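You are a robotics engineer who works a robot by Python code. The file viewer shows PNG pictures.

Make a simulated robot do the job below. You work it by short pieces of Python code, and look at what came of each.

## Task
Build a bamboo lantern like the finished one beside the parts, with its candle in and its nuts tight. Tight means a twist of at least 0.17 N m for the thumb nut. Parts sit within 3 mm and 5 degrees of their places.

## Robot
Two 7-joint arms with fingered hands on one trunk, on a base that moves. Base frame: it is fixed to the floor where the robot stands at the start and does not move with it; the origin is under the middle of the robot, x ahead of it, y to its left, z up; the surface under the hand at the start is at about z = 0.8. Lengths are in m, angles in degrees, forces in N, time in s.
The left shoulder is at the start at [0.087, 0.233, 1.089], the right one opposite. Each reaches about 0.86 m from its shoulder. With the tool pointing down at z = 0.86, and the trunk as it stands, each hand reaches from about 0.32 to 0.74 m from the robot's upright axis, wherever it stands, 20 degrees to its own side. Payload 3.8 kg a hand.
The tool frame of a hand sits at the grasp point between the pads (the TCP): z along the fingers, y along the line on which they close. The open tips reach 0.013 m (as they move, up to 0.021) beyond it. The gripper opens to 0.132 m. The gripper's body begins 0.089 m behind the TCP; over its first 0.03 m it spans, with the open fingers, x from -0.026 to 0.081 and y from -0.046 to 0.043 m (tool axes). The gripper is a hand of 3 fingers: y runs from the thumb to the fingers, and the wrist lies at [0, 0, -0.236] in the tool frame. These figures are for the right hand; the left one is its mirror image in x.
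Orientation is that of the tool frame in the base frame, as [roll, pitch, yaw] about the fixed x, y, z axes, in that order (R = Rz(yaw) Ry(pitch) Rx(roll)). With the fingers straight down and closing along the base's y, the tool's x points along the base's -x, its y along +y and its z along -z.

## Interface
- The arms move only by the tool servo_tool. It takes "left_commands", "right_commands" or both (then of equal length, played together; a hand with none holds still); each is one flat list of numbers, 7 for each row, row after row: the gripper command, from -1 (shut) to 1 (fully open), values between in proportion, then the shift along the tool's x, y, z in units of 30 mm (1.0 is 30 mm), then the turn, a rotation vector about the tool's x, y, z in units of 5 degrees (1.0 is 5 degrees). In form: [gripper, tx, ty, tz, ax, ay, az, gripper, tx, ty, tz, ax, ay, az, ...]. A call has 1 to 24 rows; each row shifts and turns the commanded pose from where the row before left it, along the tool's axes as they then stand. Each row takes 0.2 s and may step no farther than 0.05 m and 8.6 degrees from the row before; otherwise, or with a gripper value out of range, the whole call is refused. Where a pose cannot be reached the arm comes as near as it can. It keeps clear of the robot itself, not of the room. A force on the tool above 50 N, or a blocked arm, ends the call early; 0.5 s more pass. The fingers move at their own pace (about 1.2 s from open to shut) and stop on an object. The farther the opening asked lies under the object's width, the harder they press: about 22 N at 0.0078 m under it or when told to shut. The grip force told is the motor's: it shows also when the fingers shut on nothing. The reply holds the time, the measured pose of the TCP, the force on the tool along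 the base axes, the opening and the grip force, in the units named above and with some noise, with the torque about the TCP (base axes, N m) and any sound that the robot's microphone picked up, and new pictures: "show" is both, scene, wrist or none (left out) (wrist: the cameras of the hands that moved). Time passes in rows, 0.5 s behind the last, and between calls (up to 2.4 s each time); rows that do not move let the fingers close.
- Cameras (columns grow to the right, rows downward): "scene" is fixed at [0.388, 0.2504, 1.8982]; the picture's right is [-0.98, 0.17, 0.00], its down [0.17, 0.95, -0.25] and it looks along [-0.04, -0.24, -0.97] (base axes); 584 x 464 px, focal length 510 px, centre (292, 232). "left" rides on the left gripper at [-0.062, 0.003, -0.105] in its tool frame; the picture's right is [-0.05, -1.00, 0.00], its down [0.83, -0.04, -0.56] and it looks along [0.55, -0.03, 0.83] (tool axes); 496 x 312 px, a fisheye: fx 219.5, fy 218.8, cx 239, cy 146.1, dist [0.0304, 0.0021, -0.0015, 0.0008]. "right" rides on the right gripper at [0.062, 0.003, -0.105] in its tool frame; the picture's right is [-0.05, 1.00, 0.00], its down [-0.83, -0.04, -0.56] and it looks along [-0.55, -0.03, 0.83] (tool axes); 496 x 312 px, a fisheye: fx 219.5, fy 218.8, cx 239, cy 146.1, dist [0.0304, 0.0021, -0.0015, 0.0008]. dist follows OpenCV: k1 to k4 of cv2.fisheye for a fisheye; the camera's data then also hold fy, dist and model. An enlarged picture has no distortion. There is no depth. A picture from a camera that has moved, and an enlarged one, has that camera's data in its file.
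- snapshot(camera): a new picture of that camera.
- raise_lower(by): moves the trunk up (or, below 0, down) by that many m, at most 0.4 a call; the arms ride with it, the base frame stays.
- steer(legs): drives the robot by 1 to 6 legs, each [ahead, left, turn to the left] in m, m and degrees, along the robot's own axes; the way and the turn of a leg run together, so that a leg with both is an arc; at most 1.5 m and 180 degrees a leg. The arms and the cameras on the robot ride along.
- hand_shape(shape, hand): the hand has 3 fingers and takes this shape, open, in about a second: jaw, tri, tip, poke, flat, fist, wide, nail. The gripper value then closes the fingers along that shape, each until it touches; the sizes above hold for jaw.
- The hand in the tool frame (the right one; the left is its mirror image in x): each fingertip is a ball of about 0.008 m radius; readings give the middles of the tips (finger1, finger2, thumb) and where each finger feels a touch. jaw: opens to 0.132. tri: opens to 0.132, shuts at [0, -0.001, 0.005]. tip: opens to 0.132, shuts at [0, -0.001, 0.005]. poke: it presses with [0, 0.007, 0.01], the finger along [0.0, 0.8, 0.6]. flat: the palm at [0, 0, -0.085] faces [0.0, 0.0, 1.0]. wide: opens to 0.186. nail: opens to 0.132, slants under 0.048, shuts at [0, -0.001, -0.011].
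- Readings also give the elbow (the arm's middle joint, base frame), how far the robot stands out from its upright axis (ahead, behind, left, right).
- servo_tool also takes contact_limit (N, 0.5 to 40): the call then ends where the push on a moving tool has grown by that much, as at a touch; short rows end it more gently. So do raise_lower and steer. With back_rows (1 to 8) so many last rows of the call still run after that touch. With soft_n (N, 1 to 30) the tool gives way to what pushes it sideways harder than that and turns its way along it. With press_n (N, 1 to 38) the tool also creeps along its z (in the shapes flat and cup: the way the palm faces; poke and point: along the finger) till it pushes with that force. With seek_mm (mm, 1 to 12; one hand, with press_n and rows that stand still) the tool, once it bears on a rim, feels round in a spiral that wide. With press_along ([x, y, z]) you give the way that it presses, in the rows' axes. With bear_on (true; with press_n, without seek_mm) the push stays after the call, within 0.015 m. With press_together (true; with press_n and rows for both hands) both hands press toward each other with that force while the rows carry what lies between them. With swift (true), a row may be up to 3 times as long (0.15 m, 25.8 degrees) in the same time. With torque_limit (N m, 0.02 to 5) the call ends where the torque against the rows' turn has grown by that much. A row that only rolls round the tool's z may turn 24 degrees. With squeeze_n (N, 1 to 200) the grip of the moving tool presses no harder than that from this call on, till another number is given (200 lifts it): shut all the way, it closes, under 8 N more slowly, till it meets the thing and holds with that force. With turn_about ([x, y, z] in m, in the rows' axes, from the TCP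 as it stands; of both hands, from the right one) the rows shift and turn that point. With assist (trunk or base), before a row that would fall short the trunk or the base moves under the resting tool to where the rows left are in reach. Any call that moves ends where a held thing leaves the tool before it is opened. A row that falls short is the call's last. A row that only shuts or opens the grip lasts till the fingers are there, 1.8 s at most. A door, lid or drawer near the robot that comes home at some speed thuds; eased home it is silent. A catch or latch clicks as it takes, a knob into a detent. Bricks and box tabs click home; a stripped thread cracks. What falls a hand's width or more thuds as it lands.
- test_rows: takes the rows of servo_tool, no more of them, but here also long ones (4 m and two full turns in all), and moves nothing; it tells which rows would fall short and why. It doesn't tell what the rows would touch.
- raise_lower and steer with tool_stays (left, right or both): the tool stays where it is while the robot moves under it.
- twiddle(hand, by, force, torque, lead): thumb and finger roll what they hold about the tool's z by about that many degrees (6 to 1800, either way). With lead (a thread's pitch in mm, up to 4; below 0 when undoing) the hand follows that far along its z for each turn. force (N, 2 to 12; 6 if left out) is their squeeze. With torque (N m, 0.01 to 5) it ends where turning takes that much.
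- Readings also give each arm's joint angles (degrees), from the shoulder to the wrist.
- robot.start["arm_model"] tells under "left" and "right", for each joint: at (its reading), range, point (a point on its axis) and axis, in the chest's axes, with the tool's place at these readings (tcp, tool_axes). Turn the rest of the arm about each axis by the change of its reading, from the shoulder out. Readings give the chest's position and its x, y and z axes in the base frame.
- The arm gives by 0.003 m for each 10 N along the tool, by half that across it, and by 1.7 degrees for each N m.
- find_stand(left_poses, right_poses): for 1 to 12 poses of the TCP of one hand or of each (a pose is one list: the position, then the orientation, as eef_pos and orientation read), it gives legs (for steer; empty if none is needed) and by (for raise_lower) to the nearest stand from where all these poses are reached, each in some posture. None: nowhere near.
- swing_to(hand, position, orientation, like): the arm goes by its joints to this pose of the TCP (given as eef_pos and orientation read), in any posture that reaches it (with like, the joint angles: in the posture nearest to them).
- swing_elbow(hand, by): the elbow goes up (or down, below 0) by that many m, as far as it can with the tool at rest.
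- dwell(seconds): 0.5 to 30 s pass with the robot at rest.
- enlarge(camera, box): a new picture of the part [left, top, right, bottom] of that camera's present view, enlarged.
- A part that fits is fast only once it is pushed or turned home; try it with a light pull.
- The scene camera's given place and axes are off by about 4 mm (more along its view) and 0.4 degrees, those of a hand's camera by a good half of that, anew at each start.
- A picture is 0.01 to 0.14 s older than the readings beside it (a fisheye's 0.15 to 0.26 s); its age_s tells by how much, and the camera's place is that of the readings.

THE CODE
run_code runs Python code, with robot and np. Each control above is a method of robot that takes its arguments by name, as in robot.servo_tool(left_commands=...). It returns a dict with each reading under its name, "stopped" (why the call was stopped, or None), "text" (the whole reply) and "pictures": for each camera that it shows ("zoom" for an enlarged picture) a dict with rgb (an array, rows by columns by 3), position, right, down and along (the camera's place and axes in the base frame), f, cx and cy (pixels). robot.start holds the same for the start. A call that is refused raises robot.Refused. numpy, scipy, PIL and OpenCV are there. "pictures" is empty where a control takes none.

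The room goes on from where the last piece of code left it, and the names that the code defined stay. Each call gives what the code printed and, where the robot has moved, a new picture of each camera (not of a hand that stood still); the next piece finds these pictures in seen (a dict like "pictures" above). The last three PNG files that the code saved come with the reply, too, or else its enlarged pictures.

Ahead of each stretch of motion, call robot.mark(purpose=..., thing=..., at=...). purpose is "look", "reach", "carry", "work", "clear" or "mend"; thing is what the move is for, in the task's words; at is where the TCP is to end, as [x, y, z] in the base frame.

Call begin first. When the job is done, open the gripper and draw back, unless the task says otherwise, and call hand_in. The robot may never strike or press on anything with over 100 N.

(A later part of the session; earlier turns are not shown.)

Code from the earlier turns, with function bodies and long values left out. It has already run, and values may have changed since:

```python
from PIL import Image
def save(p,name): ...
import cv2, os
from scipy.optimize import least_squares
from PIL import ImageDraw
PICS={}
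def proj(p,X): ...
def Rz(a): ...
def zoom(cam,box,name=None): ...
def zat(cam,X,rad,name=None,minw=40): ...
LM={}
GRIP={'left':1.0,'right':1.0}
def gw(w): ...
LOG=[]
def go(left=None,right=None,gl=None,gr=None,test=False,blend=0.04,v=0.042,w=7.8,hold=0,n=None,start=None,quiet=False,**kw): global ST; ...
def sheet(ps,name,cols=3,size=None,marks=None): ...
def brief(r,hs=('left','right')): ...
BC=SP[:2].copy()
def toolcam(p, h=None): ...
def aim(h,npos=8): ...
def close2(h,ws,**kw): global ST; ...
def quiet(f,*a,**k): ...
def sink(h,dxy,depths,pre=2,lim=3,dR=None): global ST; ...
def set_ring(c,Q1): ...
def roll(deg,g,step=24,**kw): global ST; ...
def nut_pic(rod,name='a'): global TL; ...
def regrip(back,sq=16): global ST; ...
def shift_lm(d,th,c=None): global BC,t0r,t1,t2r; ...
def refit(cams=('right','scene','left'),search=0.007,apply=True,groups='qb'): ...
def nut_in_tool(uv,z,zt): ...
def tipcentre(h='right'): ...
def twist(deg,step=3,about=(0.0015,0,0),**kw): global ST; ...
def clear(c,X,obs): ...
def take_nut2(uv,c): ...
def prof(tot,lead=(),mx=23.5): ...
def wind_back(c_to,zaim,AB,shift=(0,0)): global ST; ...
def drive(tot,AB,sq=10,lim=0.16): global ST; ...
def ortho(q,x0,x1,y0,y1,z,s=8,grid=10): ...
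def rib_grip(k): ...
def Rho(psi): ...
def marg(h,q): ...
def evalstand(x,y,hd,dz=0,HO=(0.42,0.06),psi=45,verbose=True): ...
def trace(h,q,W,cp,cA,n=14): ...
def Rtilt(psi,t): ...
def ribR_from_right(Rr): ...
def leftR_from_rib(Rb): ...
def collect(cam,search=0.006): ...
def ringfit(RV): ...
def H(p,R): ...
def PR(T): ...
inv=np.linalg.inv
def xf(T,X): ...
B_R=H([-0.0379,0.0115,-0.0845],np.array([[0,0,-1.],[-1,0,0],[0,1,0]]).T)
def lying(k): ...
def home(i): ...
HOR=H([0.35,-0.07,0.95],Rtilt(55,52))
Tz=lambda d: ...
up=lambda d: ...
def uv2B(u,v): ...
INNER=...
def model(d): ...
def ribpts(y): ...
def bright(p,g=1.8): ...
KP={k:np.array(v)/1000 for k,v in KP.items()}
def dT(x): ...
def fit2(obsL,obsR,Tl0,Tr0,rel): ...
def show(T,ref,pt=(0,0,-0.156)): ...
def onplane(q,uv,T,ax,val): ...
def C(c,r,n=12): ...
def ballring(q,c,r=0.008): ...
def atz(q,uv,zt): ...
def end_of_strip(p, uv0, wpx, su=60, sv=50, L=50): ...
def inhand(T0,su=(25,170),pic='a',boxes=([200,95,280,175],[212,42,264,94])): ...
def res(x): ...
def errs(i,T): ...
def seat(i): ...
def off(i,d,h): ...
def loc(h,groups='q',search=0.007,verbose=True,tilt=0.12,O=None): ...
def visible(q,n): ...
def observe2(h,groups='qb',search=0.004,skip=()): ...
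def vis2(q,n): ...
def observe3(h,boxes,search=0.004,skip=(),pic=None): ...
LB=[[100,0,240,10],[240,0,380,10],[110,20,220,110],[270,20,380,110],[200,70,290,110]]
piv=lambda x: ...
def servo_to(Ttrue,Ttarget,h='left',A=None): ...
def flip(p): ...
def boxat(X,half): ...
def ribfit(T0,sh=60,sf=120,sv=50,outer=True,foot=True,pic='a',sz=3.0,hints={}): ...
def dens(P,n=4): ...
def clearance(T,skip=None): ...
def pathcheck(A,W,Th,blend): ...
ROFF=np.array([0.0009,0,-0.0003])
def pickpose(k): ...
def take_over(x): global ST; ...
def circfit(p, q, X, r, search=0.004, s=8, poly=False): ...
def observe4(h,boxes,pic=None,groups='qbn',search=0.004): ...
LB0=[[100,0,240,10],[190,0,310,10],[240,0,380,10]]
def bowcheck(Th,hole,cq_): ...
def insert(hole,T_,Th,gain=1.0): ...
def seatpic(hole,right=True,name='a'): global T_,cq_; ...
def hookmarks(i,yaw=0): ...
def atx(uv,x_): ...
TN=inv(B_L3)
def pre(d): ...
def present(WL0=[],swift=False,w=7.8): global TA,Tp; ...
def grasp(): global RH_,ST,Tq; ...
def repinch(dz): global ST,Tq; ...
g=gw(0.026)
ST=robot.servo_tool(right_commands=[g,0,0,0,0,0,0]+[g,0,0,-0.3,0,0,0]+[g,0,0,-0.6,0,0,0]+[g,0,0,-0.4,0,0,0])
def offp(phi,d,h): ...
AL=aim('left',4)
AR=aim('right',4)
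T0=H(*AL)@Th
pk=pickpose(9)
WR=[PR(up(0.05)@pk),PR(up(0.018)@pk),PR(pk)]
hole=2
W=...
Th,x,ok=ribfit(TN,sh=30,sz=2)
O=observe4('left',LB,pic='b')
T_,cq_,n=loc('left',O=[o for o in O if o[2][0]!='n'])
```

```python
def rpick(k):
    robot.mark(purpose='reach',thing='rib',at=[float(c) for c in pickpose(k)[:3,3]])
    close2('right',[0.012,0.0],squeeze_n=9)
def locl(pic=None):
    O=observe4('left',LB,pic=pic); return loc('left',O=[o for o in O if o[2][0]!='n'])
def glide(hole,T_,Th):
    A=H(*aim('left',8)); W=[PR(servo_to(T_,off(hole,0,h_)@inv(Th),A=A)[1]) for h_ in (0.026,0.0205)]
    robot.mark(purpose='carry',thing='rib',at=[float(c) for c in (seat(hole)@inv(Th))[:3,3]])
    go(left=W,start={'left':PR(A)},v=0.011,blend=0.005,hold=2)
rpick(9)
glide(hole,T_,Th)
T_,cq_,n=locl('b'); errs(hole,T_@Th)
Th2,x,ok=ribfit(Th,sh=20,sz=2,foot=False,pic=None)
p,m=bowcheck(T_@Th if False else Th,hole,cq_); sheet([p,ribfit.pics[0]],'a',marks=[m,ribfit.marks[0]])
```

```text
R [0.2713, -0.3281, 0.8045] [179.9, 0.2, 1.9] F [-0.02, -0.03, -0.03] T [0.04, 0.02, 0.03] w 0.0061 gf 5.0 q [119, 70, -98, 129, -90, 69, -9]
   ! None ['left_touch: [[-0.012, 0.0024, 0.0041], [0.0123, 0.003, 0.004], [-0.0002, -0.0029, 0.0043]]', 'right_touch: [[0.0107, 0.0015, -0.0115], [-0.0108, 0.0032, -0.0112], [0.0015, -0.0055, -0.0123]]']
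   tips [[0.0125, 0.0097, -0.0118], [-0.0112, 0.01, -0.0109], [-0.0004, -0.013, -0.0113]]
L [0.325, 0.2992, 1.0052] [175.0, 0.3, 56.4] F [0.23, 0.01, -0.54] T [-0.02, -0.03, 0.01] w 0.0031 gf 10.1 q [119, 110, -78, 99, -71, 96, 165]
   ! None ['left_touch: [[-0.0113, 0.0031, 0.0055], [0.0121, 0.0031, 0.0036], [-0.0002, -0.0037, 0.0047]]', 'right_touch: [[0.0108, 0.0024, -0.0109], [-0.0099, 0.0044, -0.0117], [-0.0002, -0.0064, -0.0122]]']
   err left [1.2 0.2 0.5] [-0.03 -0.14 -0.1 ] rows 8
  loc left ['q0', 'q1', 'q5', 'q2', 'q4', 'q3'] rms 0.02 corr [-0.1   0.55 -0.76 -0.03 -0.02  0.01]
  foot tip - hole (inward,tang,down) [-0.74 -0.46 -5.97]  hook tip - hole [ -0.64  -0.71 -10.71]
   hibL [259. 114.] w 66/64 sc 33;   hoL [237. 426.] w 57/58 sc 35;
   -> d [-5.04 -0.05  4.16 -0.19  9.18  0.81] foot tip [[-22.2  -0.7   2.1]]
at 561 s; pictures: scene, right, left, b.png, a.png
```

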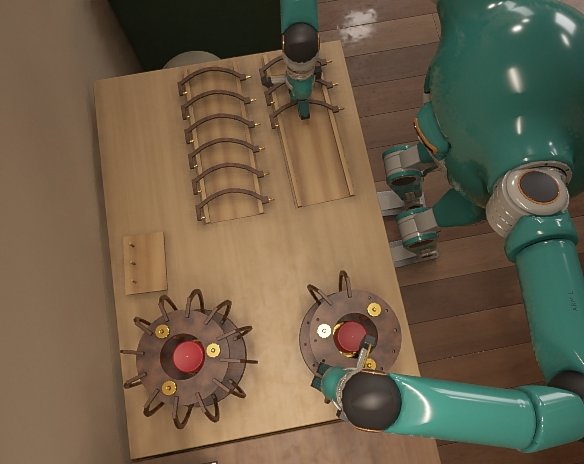

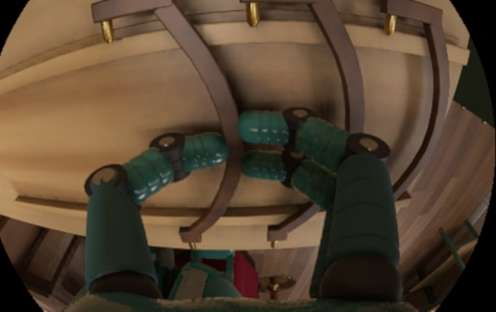

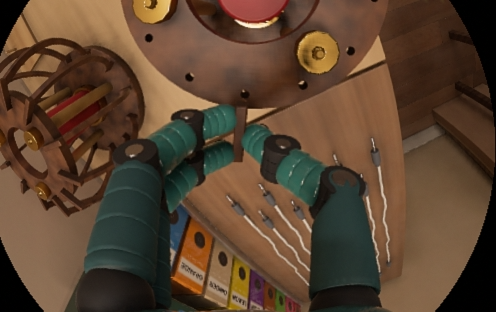

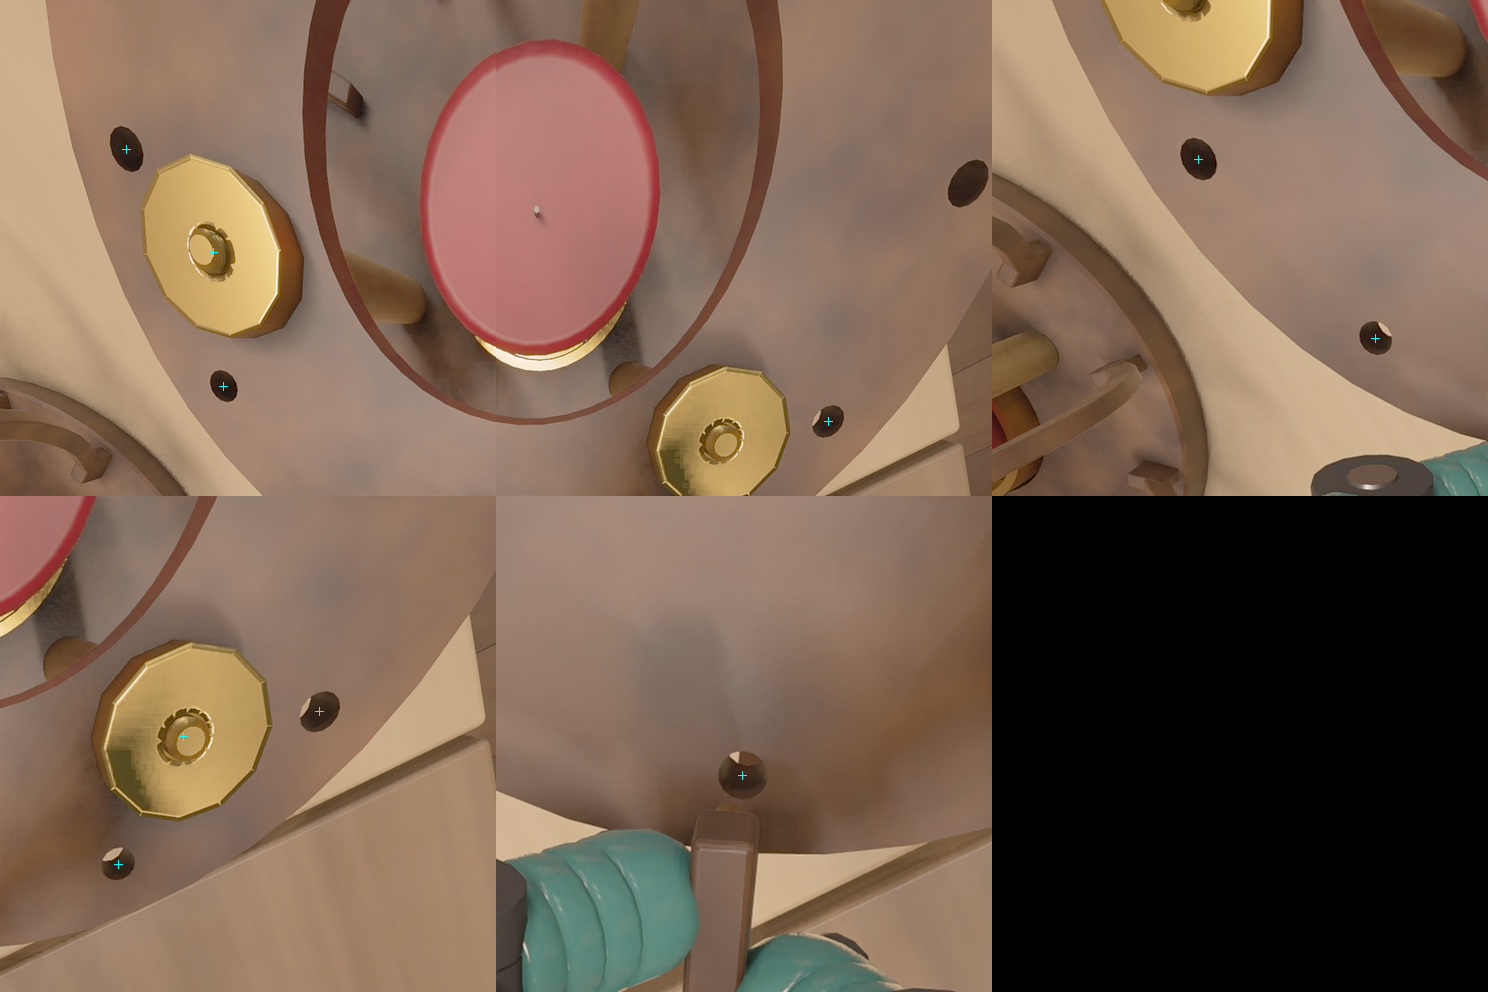

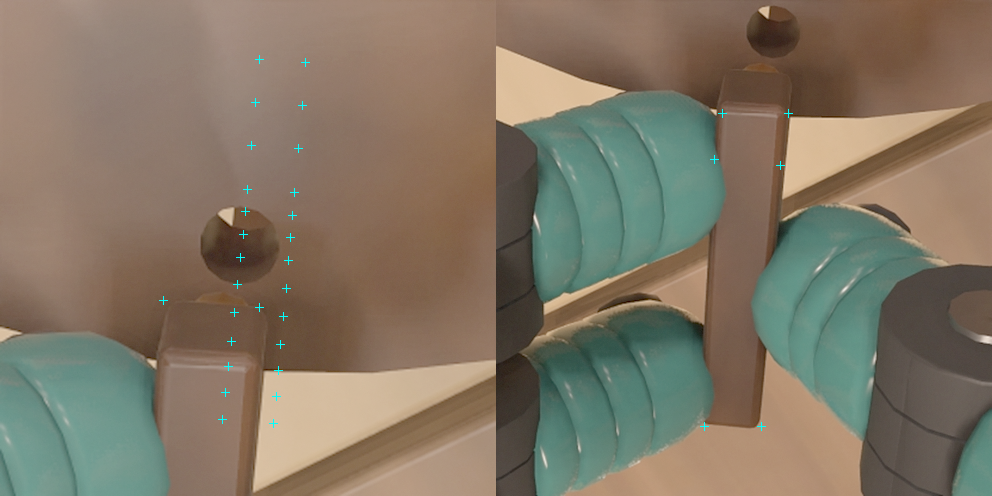

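```python
print(INNER); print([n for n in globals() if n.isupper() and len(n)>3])
zh=zoom('left',boxat(xf(TN,[KP['hibL'],KP['hoR']]),42)); print(zh['f'],zh['rgb'].shape)
def crop(p,box,s=4,gain=2.0,marks=None):
    im=Image.fromarray(np.clip(np.asarray(p['rgb']).astype(float)*gain,0,255).astype(np.uint8)).crop(box); im=im.resize((im.width*s,im.height*s),Image.BICUBIC); d=ImageDraw.Draw(im)
    for col,M in (marks or []):
        for u,v in M:
            u=(u-box[0])*s; v=(v-box[1])*s; d.line([u-3,v,u+3,v],fill=col); d.line([u,v-3,u,v+3],fill=col)
    return im
zl=zat('left',LM['q3'],0.004,minw=24); print(zl['f'])
pin=np.array([[a_,-3.05,b_] for a_,b_ in dens(np.array(INNER),3)])/1000
print(proj(toolcam(zh),xf(Th,pin)).round(0)[::3].tolist())
crop(zl,(160,160,320,320),s=5,marks=[((0,255,255),proj(toolcam(zl),xf(Th,pin)))]).save('a.png')
crop(zh,(190,0,310,120),s=6,gain=1.5,marks=[((0,255,255),proj(toolcam(zh),xf(Th,pin))),((255,255,0),proj(toolcam(zh),xf(Th,[KP['hibL'],KP['hibR'],KP['hitL'],KP['hitR']])))]).save('b.png')
```

```text
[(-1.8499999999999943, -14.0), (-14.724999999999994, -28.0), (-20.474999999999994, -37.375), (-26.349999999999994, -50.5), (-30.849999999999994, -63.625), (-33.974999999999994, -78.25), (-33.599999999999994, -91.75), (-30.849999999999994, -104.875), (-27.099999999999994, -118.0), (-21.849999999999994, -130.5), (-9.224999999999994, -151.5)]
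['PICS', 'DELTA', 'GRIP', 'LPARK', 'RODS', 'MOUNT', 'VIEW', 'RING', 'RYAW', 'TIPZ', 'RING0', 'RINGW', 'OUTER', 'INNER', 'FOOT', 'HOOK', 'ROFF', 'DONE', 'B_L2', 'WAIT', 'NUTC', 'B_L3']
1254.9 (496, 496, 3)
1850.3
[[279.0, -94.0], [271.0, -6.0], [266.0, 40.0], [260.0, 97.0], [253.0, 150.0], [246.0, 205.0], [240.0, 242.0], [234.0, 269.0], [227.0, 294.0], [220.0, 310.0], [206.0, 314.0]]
at 561 s; pictures: a.png, b.png
```

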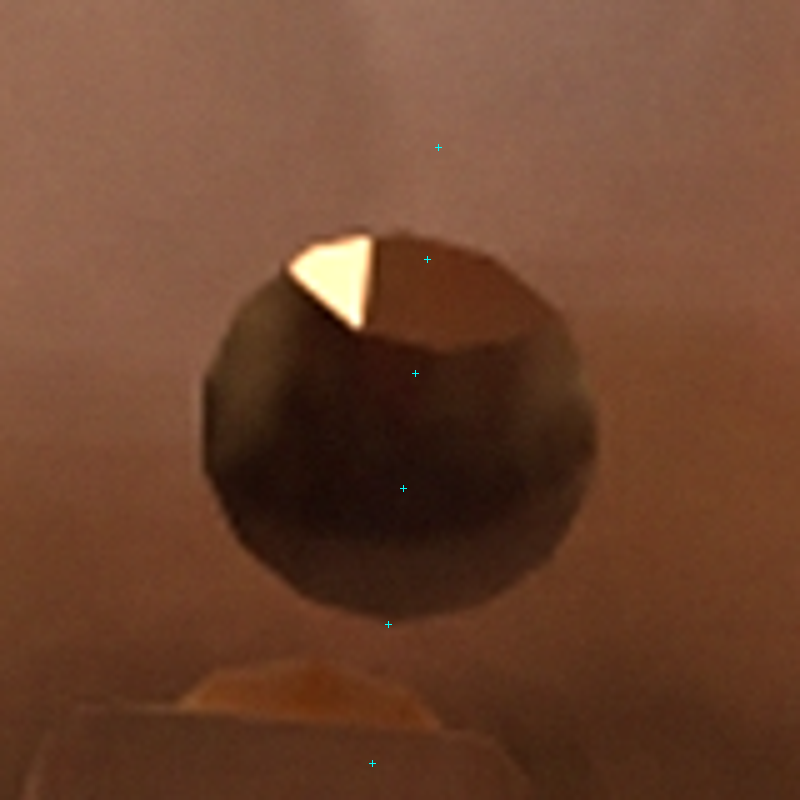

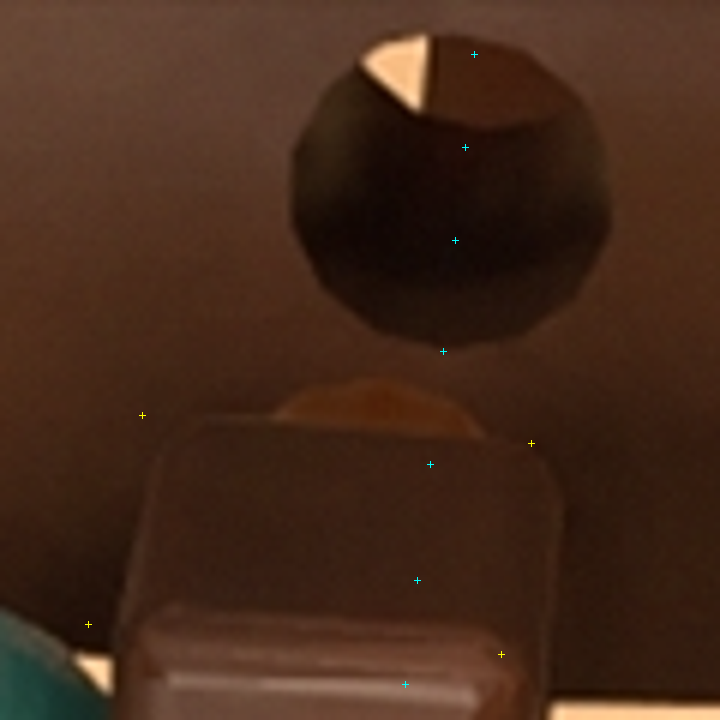

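```python
def rollby(T,a,dy=0): return T@H([0,0,-0.156],np.eye(3))@dT([0,dy,0,a,0,0])@H([0,0,0.156],np.eye(3))
def edgeu(z_,T,y_,v):
    uv=proj(toolcam(z_),xf(T,np.array([[a_,y_,b_] for a_,b_ in dens(np.array(INNER[:6]),3)])/1000)); return np.interp(v,uv[:,1],uv[:,0])
def bowroll(Th,hole,cq_,pic='a'):
    qh=LM['q%d'%((hole+1)%12)]; z_=zat('left',qh,0.004,minw=24); q=cq_(z_)
    m=np.ones(z_['rgb'].shape[:2],np.uint8)
    for dz in (0,-0.010):
        m1=np.zeros_like(m); cv2.fillPoly(m1,[proj(q,C(qh+[0,0,dz],0.0027)).round().astype(np.int32)],1); m&=m1
    g=cv2.GaussianBlur(np.log(np.asarray(z_['rgb']).astype(np.float32).sum(2)+30),(0,0),1.0); gx=cv2.Sobel(g,cv2.CV_32F,1,0)/8*m
    vs,us=np.nonzero(m)
    if len(vs)<20: print('  no lens'); return Th,None
    v=int(np.median(vs)); pr=gx[v-2:v+3].mean(0); u=int(np.abs(pr).argmax()); y_=-3.05 if pr[u]<0 else 3.05
    a=least_squares(lambda a:[edgeu(z_,rollby(Th,a[0]),y_,v+0.5)-(u+0.5)],[0.0]).x[0]
    T=rollby(Th,a); print('  bow edge',u,v,'side',y_,'grad %.3f'%pr[u],'lens',us.min(),us.max(),'roll %.2f'%a,'foot tang %.2f'%((inv(Th)@np.r_[xf(T,KP['fp'])[0],1])[1]*1000))
    if pic:
        pin=np.array([[a_,y,b_] for y in (-3.05,3.05) for a_,b_ in dens(np.array(INNER[:6]),3)])/1000
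        crop(z_,(u-90,v-60,u+90,v+120),s=3,marks=[((0,255,255),proj(toolcam(z_),xf(Th,pin))),((255,0,0),[(u+0.5,v+0.5)]),((255,255,0),proj(toolcam(z_),xf(Th,[KP['hibL'],KP['hibR']])))]).save(pic+'.png')
    return T,(a if abs(pr[u])>0.05 else None)
Th1=rollby(Th,0,0.3)
Th2,a=bowroll(Th1,hole,cq_); errs(hole,T_@Th2)
def trim(hole,T_,Th,h=0.0195):
    A=H(*aim('left',8)); Tt=off(hole,0,h)@inv(Th)
    go(left=[PR(servo_to(T_,Tt,A=A)[1])],start={'left':PR(A)},n=2,hold=2,quiet=True); brief(ST,['left'])
if a is not None and abs(a)<1.5:
    Th=Th2; trim(hole,T_,Th)
    T_,cq_,n=locl(); Th2,a=bowroll(Th,hole,cq_,'b'); errs(hole,T_@Th2)
```

```text
bow edge 232 223 side -3.05 grad -0.355 lens 218 269 roll 0.84 foot tang -2.50
  foot tip - hole (inward,tang,down) [-0.74 -2.65 -5.98]  hook tip - hole [ -0.64  -0.62 -10.71]
L [0.3226, 0.2979, 1.0028] [175.8, 0.3, 56.5] F [0.23, -0.08, -0.39] T [0.03, 0.01, -0.01] w 0.0031 gf 9.9 q [119, 110, -78, 99, -71, 97, 165]
   ! None ['left_touch: [[-0.011, 0.0031, 0.0056], [0.012, 0.0025, 0.0036], [0.0006, -0.0028, 0.0038]]', 'right_touch: [[0.011, 0.0029, -0.0111], [-0.0098, 0.0031, -0.0105], [0.0013, -0.0063, -0.0116]]']
  loc left ['q0', 'q1', 'q5', 'q6', 'q2', 'q4', 'q3'] rms 0.03 corr [ 1.07 -0.14 -0.14  0.07  0.07 -0.09]
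  bow edge 273 217 side -3.05 grad -0.436 lens 242 291 roll 0.02 foot tang -0.07
  foot tip - hole (inward,tang,down) [ 0.47  1.1  -4.62]  hook tip - hole [ 0.61  0.54 -9.35]
at 562 s; pictures: scene, a.png, b.png
```

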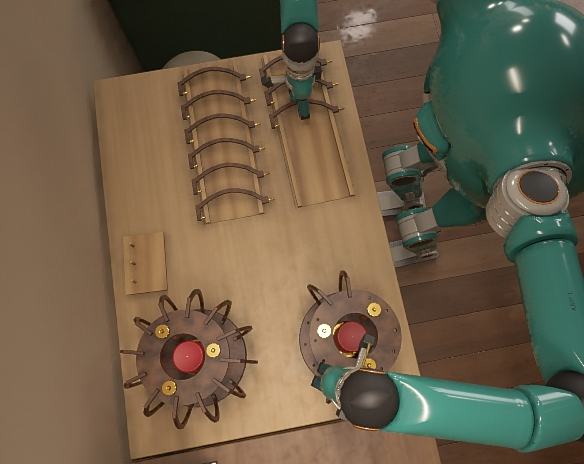

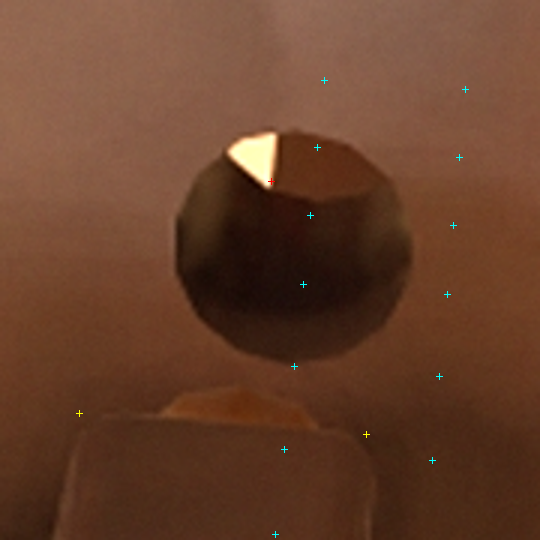

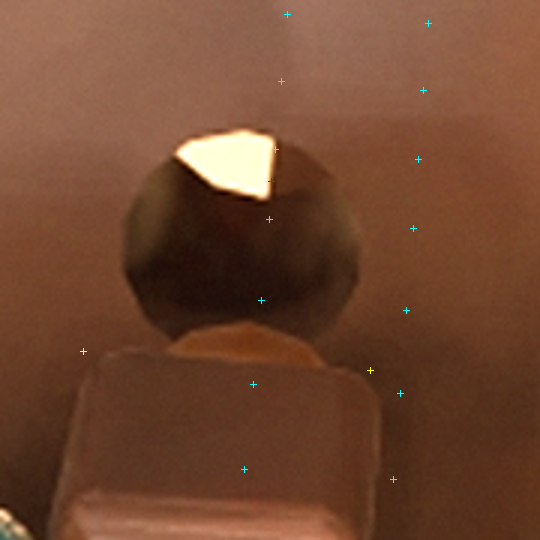

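```python
Th=Th2
def insert(hole,T_,Th,gain=0.7):
    f,hh=quiet(errs,hole,T_@Th); e=(0.6*f+0.4*hh)*1000*gain; d=home(hole)[:3,:3]@[-e[0],-e[1],0]
    nail=xf(T_,[[-0.012,0.008,0.0135]])[:,2].min()-0.9746; tot=min(nail*1000+1.0,15.1-f[2]*1000+1); print('  nail gap %.1f'%(nail*1000),'to seat %.1f'%(15.1-f[2]*1000))
    steps=[1.5,3.5]+list(np.linspace(6.5,tot,int(np.ceil((tot-6.5)/3))+1))
    sink('left',d[:2],steps,pre=0,lim=3)
    T2,cq2,n=locl(); f,hh=errs(hole,T2@Th); return T2,cq2,f
T_,cq_,f=insert(hole,T_,Th)
seatpic(hole,right=False)
```

```text
nail gap 15.9 to seat 19.7
  aim [0.3234 0.2986 1.003 ]
L [0.3247, 0.2983, 0.9872] [175.8, 0.3, 56.5] F [0.6, -0.4, 2.9] T [0.02, 0.0, 0.01] w 0.0022 gf 10.2 q [117, 110, -79, 101, -71, 94, 165]
   ! None ['left_touch: [[-0.0115, 0.0043, 0.0049], [0.0112, 0.0037, 0.0038], [-0.0001, -0.002, 0.0032]]', 'right_touch: [[0.009, 0.0019, -0.0057], [-0.0099, 0.002, -0.0054], [0.0004, -0.0034, -0.0058]]']
  loc left ['q0', 'q1', 'b6', 'q5', 'q2', 'q4'] rms 0.05 corr [-0.22 -0.18 -1.67  0.03  0.03  0.21]
  foot tip - hole (inward,tang,down) [-0.13  0.82 12.39]  hook tip - hole [0.05 0.62 7.66]
  loc left ['q0', 'q1', 'b6', 'q5', 'q2', 'q4'] rms 0.05 corr [-0.22 -0.18 -1.67  0.03  0.03  0.21]
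at 565 s; pictures: scene, right, left, a.png
```

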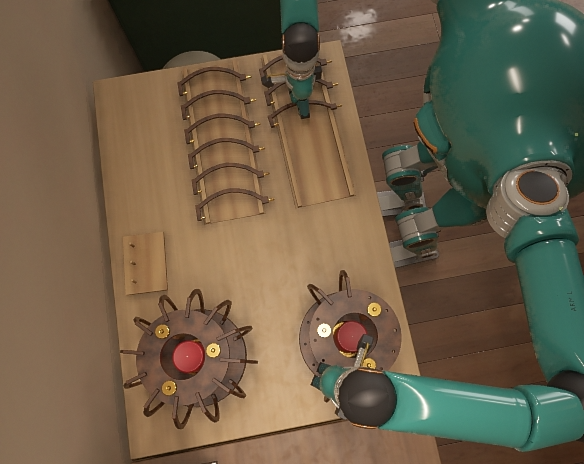

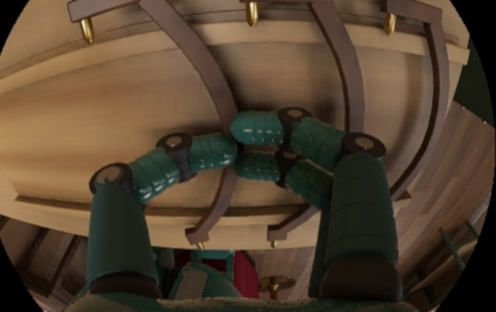

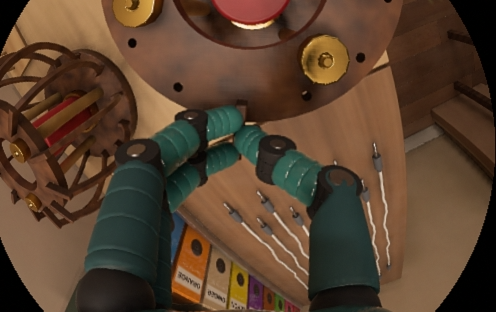

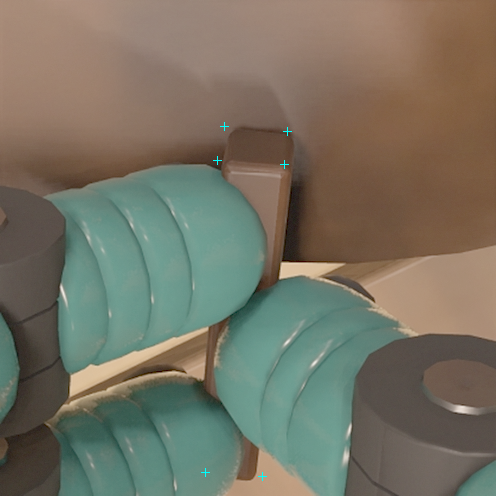

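```python
print(LOG[-1])
ST=robot.dwell(seconds=0.5); print(ST['text'])
for t in LOG[-60:]:
    l=[x for x in t.split('\n') if x.startswith('right_touch')]
    if l: print(t.split('\n')[0][:30],l[0])
z1=zoom('left',[170,80,320,200]); z2=zoom('right',[160,90,320,220]); sheet([bright(z1,1.5),bright(z2,1.5)],'a')
```

```text
clock: 565.0
left_eef_pos: [0.3247, 0.2983, 0.9872]
left_orientation: [175.8, 0.3, 56.5]
left_ft_force: [0.6, -0.4, 2.9]
left_torque: [0.02, 0.0, 0.01]
left_gripper_width: 0.0022
left_finger_force: 10.2
left_shape: tip
left_fingertips: [[-0.0129, 0.0072, 0.0042], [0.0126, 0.0077, 0.0046], [-0.0001, -0.0064, 0.0015]]
left_touch: [[-0.0115, 0.0043, 0.0049], [0.0112, 0.0037, 0.0038], [-0.0001, -0.002, 0.0032]]
left_joint angles: [117.1, 110.4, -79.0, 100.7, -71.3, 93.7, 165.2]
left_elbow: [0.026, 0.3758, 1.1745]
right_eef_pos: [0.2709, -0.3282, 0.8046]
right_orientation: [179.9, 0.1, 1.9]
right_ft_force: [-0.3, 0.3, -0.4]
right_torque: [0.02, 0.01, -0.02]
right_gripper_width: 0.0
right_finger_force: 5.7
right_shape: nail
right_fingertips: [[0.012, 0.0057, -0.0112], [-0.0119, 0.0042, -0.0122], [0.0003, -0.0095, -0.0117]]
right_touch: [[0.009, 0.0019, -0.0057], [-0.0099, 0.002, -0.0054], [0.0004, -0.0034, -0.0058]]
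right_joint angles: [119.1, 70.2, -98.3, 129.0, -90.0, 69.1, -9.3]
right_elbow: [0.2057, -0.5988, 1.1465]
left joints allow a turn about the tool's z of: [330.0, 0.0]
trunk travel left (down, up): [-0.375, 0.107]
robot x, y, heading: [-0.1216, -0.1607, -0.6]
stands out: [0.495, 0.28, 0.609, 0.507]
chest position: [-0.0837, -0.1638, 1.0744]
chest axes: [[0.8931, -0.0096, -0.4497], [0.0108, 0.9999, 0.0002], [0.4497, -0.0051, 0.8932]]
clock: 565.5
left_eef_pos: [0.3249, 0.2981, 0.9873]
left_orientation: [175.7, 0.3, 56.5]
left_ft_force: [-0.1, -0.3, 3.6]
left_mean force: [-0.36, -0.16, 4.28]
left_torque: [-0.01, 0.03, -0.02]
left_gripper_width: 0.0023
left_finger_force: 10.2
left_shape: tip
left_fingertips: [[-0.0129, 0.0072, 0.0042], [0.0122, 0.0082, 0.0041], [-0.0005, -0.0051, 0.002]]
left_touch: [[-0.0112, 0.0039, 0.0039], [0.0127, 0.0039, 0.0036], [0.0005, -0.002, 0.0046]]
left_joint angles: [117.1, 110.4, -78.9, 100.7, -71.3, 93.7, 165.2]
left_elbow: [0.026, 0.3758, 1.1745]
right_eef_pos: [0.27, -0.3262, 0.8036]
right_orientation: [179.9, 0.2, 1.9]
right_ft_force: [0.9, -0.8, 0.6]
right_mean force: [0.5, -0.14, 0.11]
right_torque: [-0.03, 0.03, 0.02]
right_gripper_width: 0.0
right_finger_force: 6.9
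right_shape: nail
right_fingertips: [[0.012, 0.0057, -0.0112], [-0.0119, 0.0042, -0.0122], [0.0003, -0.0095, -0.0117]]
right_touch: [[0.0091, 0.0026, -0.0052], [-0.0114, 0.0012, -0.0083], [0.0, -0.0029, -0.0047]]
right_joint angles: [119.0, 70.1, -98.3, 129.0, -90.2, 69.1, -9.2]
right_elbow: [0.2057, -0.5988, 1.1465]
trunk travel left (down, up): [-0.375, 0.107]
robot x, y, heading: [-0.1216, -0.1607, -0.6]
stands out: [0.496, 0.28, 0.609, 0.507]
chest position: [-0.0837, -0.1639, 1.0744]
chest axes: [[0.8931, -0.0095, -0.4497], [0.0108, 0.9999, 0.0003], [0.4496, -0.0052, 0.8932]]
clock: 405.6 right_touch: [[0.0121, 0.0197, -0.0018], -, -]
clock: 407.5 right_touch: [[0.0092, 0.0095, -0.0108], [-0.0073, 0.0087, -0.0103], [0.0021, -0.0108, -0.0122]]
clock: 411.0 right_touch: [[0.0094, 0.0106, -0.0102], [-0.0083, 0.0081, -0.0099], [0.0016, -0.0115, -0.0114]]
clock: 414.5 right_touch: [[0.0087, 0.0098, -0.0092], [-0.0082, 0.0087, -0.0081], [0.0018, -0.0121, -0.0119]]
clock: 416.4 right_touch: [[0.0088, 0.0101, -0.0091], [-0.0083, 0.0077, -0.0086], [0.0025, -0.0124, -0.0109]]
clock: 417.7 right_touch: [[0.0087, 0.0107, -0.0089], [-0.0072, 0.0082, -0.0073], [0.0023, -0.0121, -0.0111]]
clock: 419.1 right_touch: [[0.0093, 0.0112, -0.0082], [-0.0059, 0.0093, -0.0064], [0.0016, -0.0116, -0.0104]]
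clock: 421.9 right_touch: [[0.0081, 0.0098, -0.0071], [-0.0068, 0.0082, -0.006], [0.002, -0.013, -0.0105]]
clock: 425.0 right_touch: [[0.0073, 0.0109, -0.0072], [-0.0067, 0.0088, -0.0072], [0.002, -0.0126, -0.0112]]
clock: 431.6 right_touch: [[0.0086, 0.0108, -0.0075], [-0.0066, 0.0095, -0.0049], [0.0016, -0.0121, -0.0119]]
clock: 438.5 right_touch: [[0.0084, 0.0099, -0.0059], [-0.0072, 0.0095, -0.006], [0.0019, -0.0115, -0.0125]]
clock: 445.4 right_touch: [[0.0074, 0.0095, -0.0051], [-0.0076, 0.0092, -0.0054], [0.0012, -0.0121, -0.012]]
clock: 452.4 right_touch: [[0.0066, 0.0123, -0.0041], [-0.0071, 0.0107, -0.0021], [0.0023, -0.0094, -0.007]]
clock: 459.2 right_touch: [[0.0064, 0.0091, -0.0047], [-0.0069, 0.0096, -0.0047], [0.0002, -0.012, -0.0126]]
clock: 466.1 right_touch: [[0.0059, 0.0057, -0.0123], [-0.0101, 0.0118, -0.0086], [-0.0003, -0.0111, -0.0123]]
clock: 472.5 right_touch: [[0.0066, 0.0095, -0.0046], [-0.0069, 0.0098, -0.004], [0.0007, -0.0118, -0.0105]]
clock: 486.3 right_touch: [[0.0115, 0.0018, -0.0103], [-0.0102, 0.0038, -0.0113], [0.0009, -0.0052, -0.012]]
clock: 490.1 right_touch: [[0.0113, 0.0034, -0.012], [-0.0093, 0.0031, -0.0119], [0.0006, -0.0046, -0.013]]
clock: 491.4 right_touch: [[0.0116, 0.0034, -0.0116], [-0.0098, 0.0043, -0.0118], [0.001, -0.0054, -0.0112]]
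clock: 493.8 right_touch: [[0.0109, 0.0025, -0.0122], [-0.0102, 0.0037, -0.0114], [0.0008, -0.005, -0.0119]]
clock: 515.3 right_touch: [[0.0109, 0.003, -0.0109], [-0.0096, 0.0043, -0.0109], [0.0016, -0.005, -0.0125]]
clock: 518.4 right_touch: [[0.011, 0.0026, -0.0111], [-0.0096, 0.0037, -0.011], [0.0007, -0.0044, -0.0117]]
clock: 519.7 right_touch: [[0.0108, 0.0029, -0.0118], [-0.0098, 0.0044, -0.011], [0.0008, -0.0055, -0.0121]]
clock: 522.2 right_touch: [[0.0105, 0.0032, -0.0114], [-0.0104, 0.0037, -0.0104], [0.001, -0.0052, -0.0122]]
clock: 541.0 right_touch: [[0.0108, 0.0019, -0.0112], [-0.01, 0.0029, -0.0114], [0.001, -0.0056, -0.0124]]
clock: 545.0 right_touch: [[0.0101, 0.002, -0.0102], [-0.0098, 0.0028, -0.0119], [0.0009, -0.0059, -0.0118]]
clock: 546.5 right_touch: [[0.011, 0.0016, -0.011], [-0.0096, 0.0035, -0.011], [0.001, -0.0065, -0.0118]]
clock: 548.6 right_touch: [[0.0112, 0.002, -0.0109], [-0.0098, 0.0028, -0.0112], [0.001, -0.0061, -0.0119]]
clock: 559.4 right_touch: [[0.0107, 0.0015, -0.0115], [-0.0108, 0.0032, -0.0112], [0.0015, -0.0055, -0.0123]]
clock: 561.3 right_touch: [[0.0108, 0.0024, -0.0109], [-0.0099, 0.0044, -0.0117], [-0.0002, -0.0064, -0.0122]]
clock: 562.3 right_touch: [[0.011, 0.0029, -0.0111], [-0.0098, 0.0031, -0.0105], [0.0013, -0.0063, -0.0116]]
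clock: 565.0 right_touch: [[0.009, 0.0019, -0.0057], [-0.0099, 0.002, -0.0054], [0.0004, -0.0034, -0.0058]]
at 565 s; pictures: scene, a.png
```

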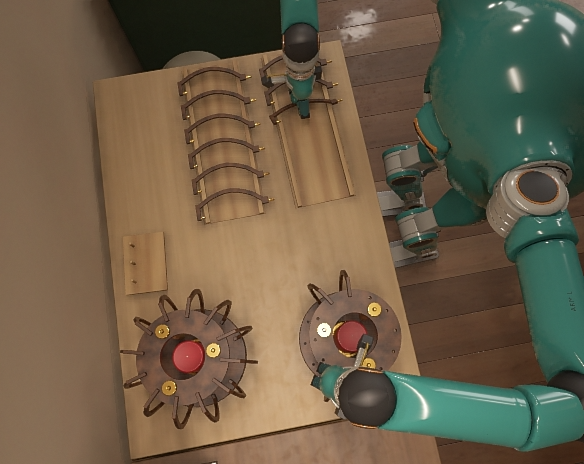

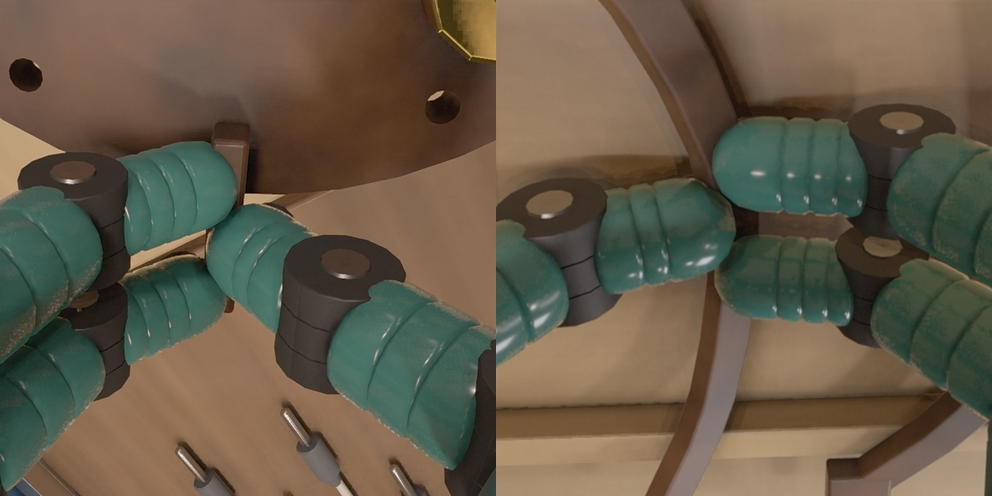

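```python
for t in LOG[-12:]:
    d=dict(x.split(': ',1) for x in t.split('\n') if ': ' in x)
    print(d['clock'],'L',d.get('left_eef_pos'),d.get('left_gripper_width'),d.get('left_finger_force'),d.get('left_fingertips'),'\n      R',d.get('right_eef_pos'),d.get('right_gripper_width'),d.get('right_finger_force'),d.get('right_fingertips'),d.get('chest position'))
print(lying(9),B_R,ROFF,rib_grip(9))
zs=zoom('scene',[262,60,362,160]); zs2=zoom('scene',[290,340,370,420]); sheet([bright(zs,1.3),bright(zs2,1.3)],'a')
```

```text
531.5 L [0.2692, 0.1372, 0.9716] 0.0002 10.1 [[-0.0114, 0.0061, -0.0109], [0.0119, 0.0061, -0.0106], [-0.0001, -0.0091, -0.0125]] 
      R [0.3311, -0.0943, 0.9731] 0.0251 0.1 [[0.0125, 0.0211, -0.011], [-0.0113, 0.0211, -0.0107], [-0.0006, -0.0215, -0.0122]] [-0.0839, -0.1629, 1.0769]
539.5 L [0.3623, 0.0095, 1.0665] 0.0133 0.1 [[-0.012, 0.0152, -0.0106], [0.012, 0.0149, -0.0111], [-0.0001, -0.0161, -0.0117]] 
      R [0.2678, -0.2649, 0.8053] 0.0244 0.0 [[0.0124, 0.0201, -0.0113], [-0.0127, 0.0195, -0.0112], [-0.0006, -0.0215, -0.0122]] [-0.0828, -0.1622, 1.076]
541.0 L [0.3623, 0.0095, 1.0664] 0.0133 0.1 [[-0.012, 0.0152, -0.0106], [0.012, 0.0149, -0.0111], [-0.0001, -0.0161, -0.0117]] 
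      R [0.2678, -0.265, 0.8055] 0.0055 8.7 [[0.0119, 0.0099, -0.0111], [-0.0112, 0.0102, -0.0116], [0.0007, -0.0126, -0.0119]] [-0.0827, -0.1623, 1.076]
545.0 L [0.3488, -0.0071, 1.0364] 0.0252 0.1 [[-0.0119, 0.0208, 0.0051], [0.0123, 0.0187, 0.0046], [0.0002, -0.0206, 0.0041]] 
      R [0.351, -0.0693, 0.9486] 0.0037 9.1 [[0.0117, 0.0076, -0.0107], [-0.0118, 0.0093, -0.011], [0.0001, -0.0132, -0.012]] [-0.0845, -0.1643, 1.0785]
546.5 L [0.3412, -0.0164, 1.0208] 0.0252 0.0 [[-0.0119, 0.0208, 0.0051], [0.0123, 0.0187, 0.0046], [0.0002, -0.0206, 0.0041]] 
      R [0.3509, -0.0696, 0.9486] 0.0037 9.7 [[0.0117, 0.0076, -0.0107], [-0.0118, 0.0093, -0.011], [0.0001, -0.0132, -0.012]] [-0.0846, -0.1643, 1.0785]
548.6 L [0.3428, -0.0169, 1.0212] 0.0026 9.6 [[-0.0119, 0.0091, 0.0063], [0.0127, 0.0099, 0.0044], [0.0001, -0.0104, 0.0036]] 
      R [0.3509, -0.0697, 0.9485] 0.0034 9.2 [[0.0117, 0.0076, -0.0107], [-0.0118, 0.0093, -0.011], [0.0001, -0.0132, -0.012]] [-0.0846, -0.1643, 1.0785]
553.3 L [0.343, -0.0167, 1.0199] 0.0026 9.4 [[-0.0124, 0.0096, 0.005], [0.0114, 0.0095, 0.005], [0.0001, -0.0104, 0.0036]] 
      R [0.3314, -0.0943, 0.9749] 0.0244 0.0 [[0.0119, 0.0213, -0.0104], [-0.0125, 0.0211, -0.0097], [-0.0001, -0.023, -0.0111]] [-0.086, -0.1631, 1.0824]
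557.7 L [0.3426, 0.3322, 1.0093] 0.0026 9.8 [[-0.0124, 0.0096, 0.005], [0.0114, 0.0095, 0.005], [0.0001, -0.0104, 0.0036]] 
      R [0.2712, -0.3282, 0.8042] 0.0242 0.2 [[0.0126, 0.0193, -0.0103], [-0.0118, 0.0205, -0.0103], [0.0008, -0.021, -0.0124]] [-0.0833, -0.1636, 1.0744]
559.4 L [0.3427, 0.3319, 1.0091] 0.0031 9.8 [[-0.0124, 0.0096, 0.005], [0.0114, 0.0095, 0.005], [0.0001, -0.0104, 0.0036]] 
      R [0.2713, -0.3281, 0.8045] 0.0061 5.0 [[0.0125, 0.0097, -0.0118], [-0.0112, 0.01, -0.0109], [-0.0004, -0.013, -0.0113]] [-0.0833, -0.1636, 1.0744]
561.3 L [0.325, 0.2992, 1.0052] 0.0031 10.1 [[-0.0124, 0.0096, 0.005], [0.0114, 0.0095, 0.005], [0.0001, -0.0104, 0.0036]] 
      R [0.2712, -0.3281, 0.8044] 0.0037 8.8 [[0.0121, 0.0094, -0.0101], [-0.0121, 0.0091, -0.0108], [0.0006, -0.0122, -0.0117]] [-0.0833, -0.1636, 1.0744]
562.3 L [0.3226, 0.2979, 1.0028] 0.0031 9.9 [[-0.0124, 0.0096, 0.005], [0.0114, 0.0095, 0.005], [0.0001, -0.0104, 0.0036]] 
      R [0.2712, -0.3281, 0.8044] 0.0038 9.0 [[0.0121, 0.0094, -0.0101], [-0.0121, 0.0091, -0.0108], [0.0006, -0.0122, -0.0117]] [-0.0833, -0.1636, 1.0744]
565.0 L [0.3247, 0.2983, 0.9872] 0.0022 10.2 [[-0.0129, 0.0072, 0.0042], [0.0126, 0.0077, 0.0046], [-0.0001, -0.0064, 0.0015]] 
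      R [0.2709, -0.3282, 0.8046] 0.0 5.7 [[0.012, 0.0057, -0.0112], [-0.0119, 0.0042, -0.0122], [0.0003, -0.0095, -0.0117]] [-0.0837, -0.1638, 1.0744]
[[-0.0332  0.     -0.9995  0.1843]
 [ 0.9995  0.     -0.0332 -0.292 ]
 [ 0.     -1.      0.      0.817 ]
 [ 0.      0.      0.      1.    ]] [[ 0.     -1.      0.     -0.0379]
 [ 0.      0.      1.      0.0115]
 [-1.      0.      0.     -0.0845]
 [ 0.      0.      0.      1.    ]] [ 0.0009  0.     -0.0003] (array([ 0.27  , -0.3271,  0.817 ]), 1.9)
at 565 s; pictures: a.png
```

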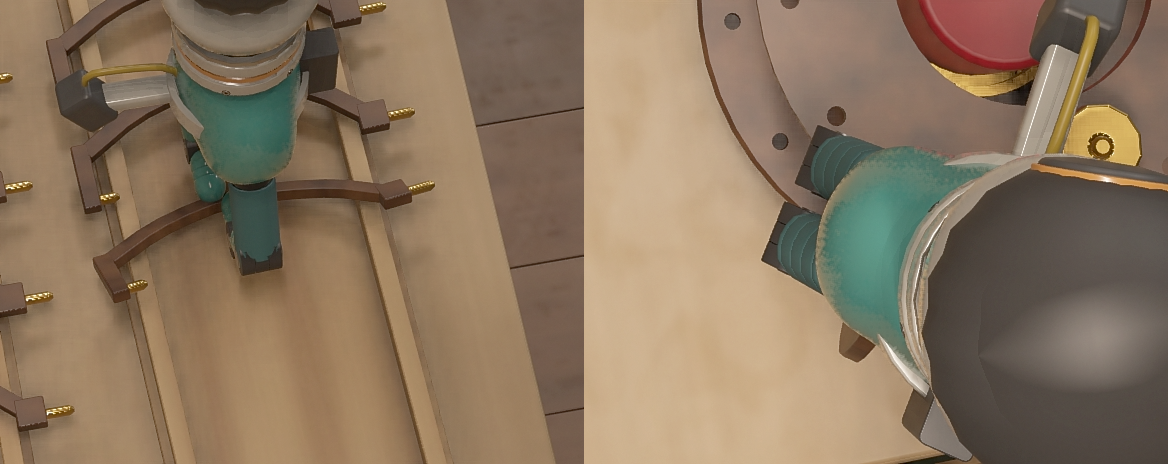

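```python
print(list(PICS.keys())[:80])
zs=zoom('scene',[112,280,268,436]); zs2=zoom('scene',[280,255,420,395]); zs3=zoom('scene',[170,50,370,240])
s0=robot.start['pictures']['scene']; im=Image.fromarray(np.asarray(s0['rgb']).astype(np.uint8)).crop((112,280,268,436)).resize((464,464),Image.BICUBIC)
sheet([bright(zs,1.3),bright({'rgb':np.array(im)},1.3),bright(zs2,1.3),bright(zs3,1.3)],'a',cols=2)
print(T_[:3,3])
```

```text
['s_ring', 'r_ring', 'l_base', 's_base', 'r_base', 's_candle', 's_rack', 's_cup', 'r_rack', 's_model', 's_ribA', 'r_rib', 's_rhand', 'l_rhand', 'r_thumb', 's_rb', 'l_body', 'r_wide', 'l_hip', 's_leg', 'r_leg', 's_far', 'r_cab', 's_rib2', 'r_rib2', 'r_model', 'r_cup', 's_base2', 'r_cup2', 'l_rh', 's_rh', 'l_rec', 'r_cup3', 's_cup2', 'r_cup4', 'l_cup', 's_ribs0', 's_ribs1', 's_ribs2', 's_ribs3', 'r_can', 'r_sl', 'a', 'b']
[0.323  0.3011 0.9863]
at 565 s; pictures: a.png
```

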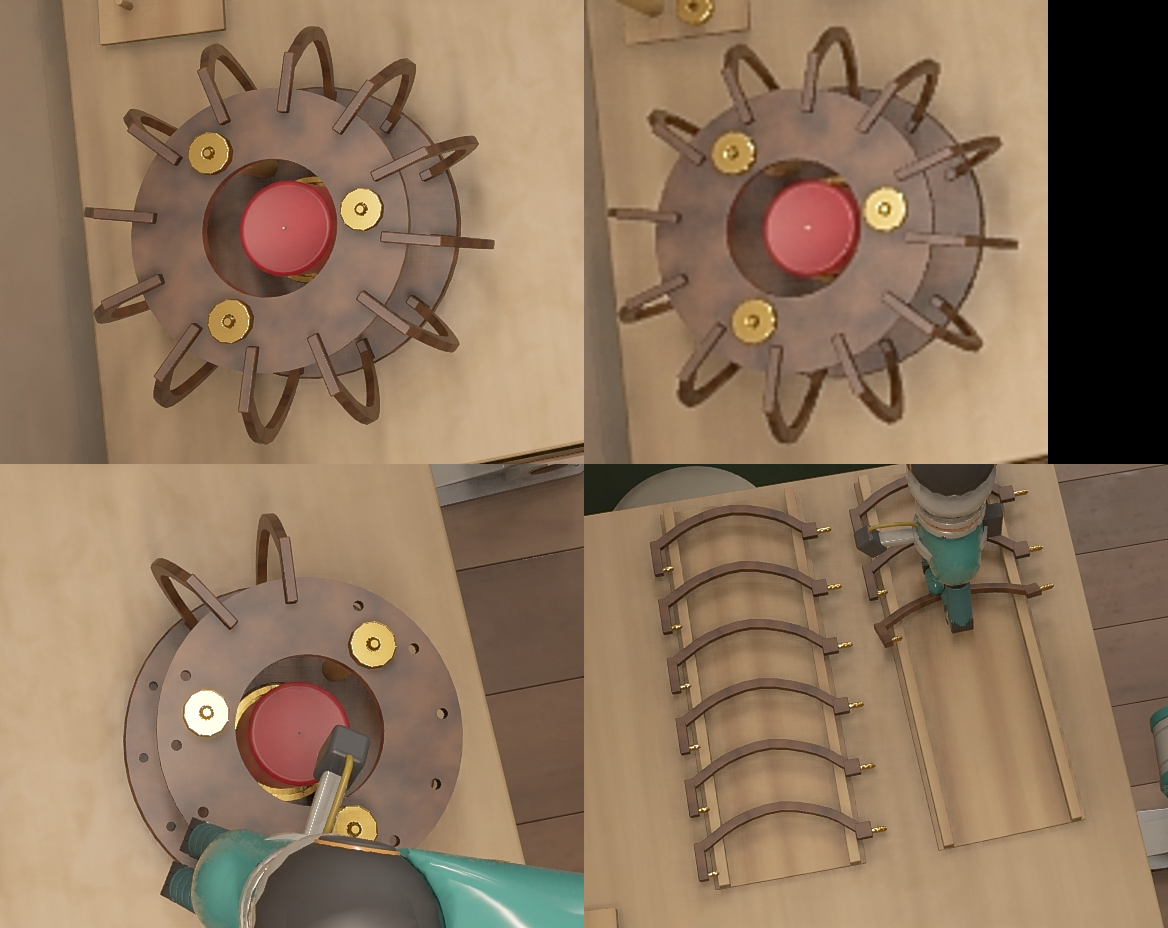

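```python
robot.mark(purpose='clear',thing='rib',at=[float(c) for c in ST['left_eef_pos']])
ST=robot.servo_tool(left_commands=[gw(0.007),0,0,0,0,0,0]*2+[gw(0.009),0,0,-0.03,0,0,0]*2,right_commands=[gw(0.010),0,0,0,0,0,0]+[gw(0.017),0,0,0,0,0,0]+[gw(0.024),0,0,0,0,0,0]*2); LOG.append(ST['text']); GRIP['left']=gw(0.009); GRIP['right']=gw(0.024); brief(ST); print(ST['left_fingertips'],ST['right_fingertips'])
seatpic(hole,right=False)
zs=zoom('scene',[262,60,362,160]); save(bright(zs,1.3),'b.png')
```

```text
L [0.3245, 0.2979, 0.9876] [175.8, 0.3, 56.5] F [0.9, -0.5, 2.6] T [0.03, 0.01, -0.02] w 0.0088 gf 0.1 q [117, 110, -79, 101, -71, 94, 165]
R [0.2702, -0.3261, 0.8037] [179.9, 0.2, 1.9] F [0.0, 0.0, 0.8] T [0.0, 0.0, -0.01] w 0.023 gf 0.1 q [119, 70, -98, 129, -90, 69, -9]
   ! None ['left_touch: [[-0.0122, 0.0117, 0.0143], -, -]']
[[-0.0116, 0.0132, 0.0049], [0.0124, 0.0118, 0.0049], [0.0006, -0.0136, 0.0036]] [[0.0112, 0.0203, -0.0109], [-0.0125, 0.0205, -0.011], [-0.0004, -0.0213, -0.0119]]
  loc left ['q0', 'q1', 'b6', 'q5', 'q2', 'q4'] rms 0.04 corr [ 1.02  0.84 -0.14  0.02 -0.06  0.89]
at 568 s; pictures: scene, right, left, a.png, b.png
```

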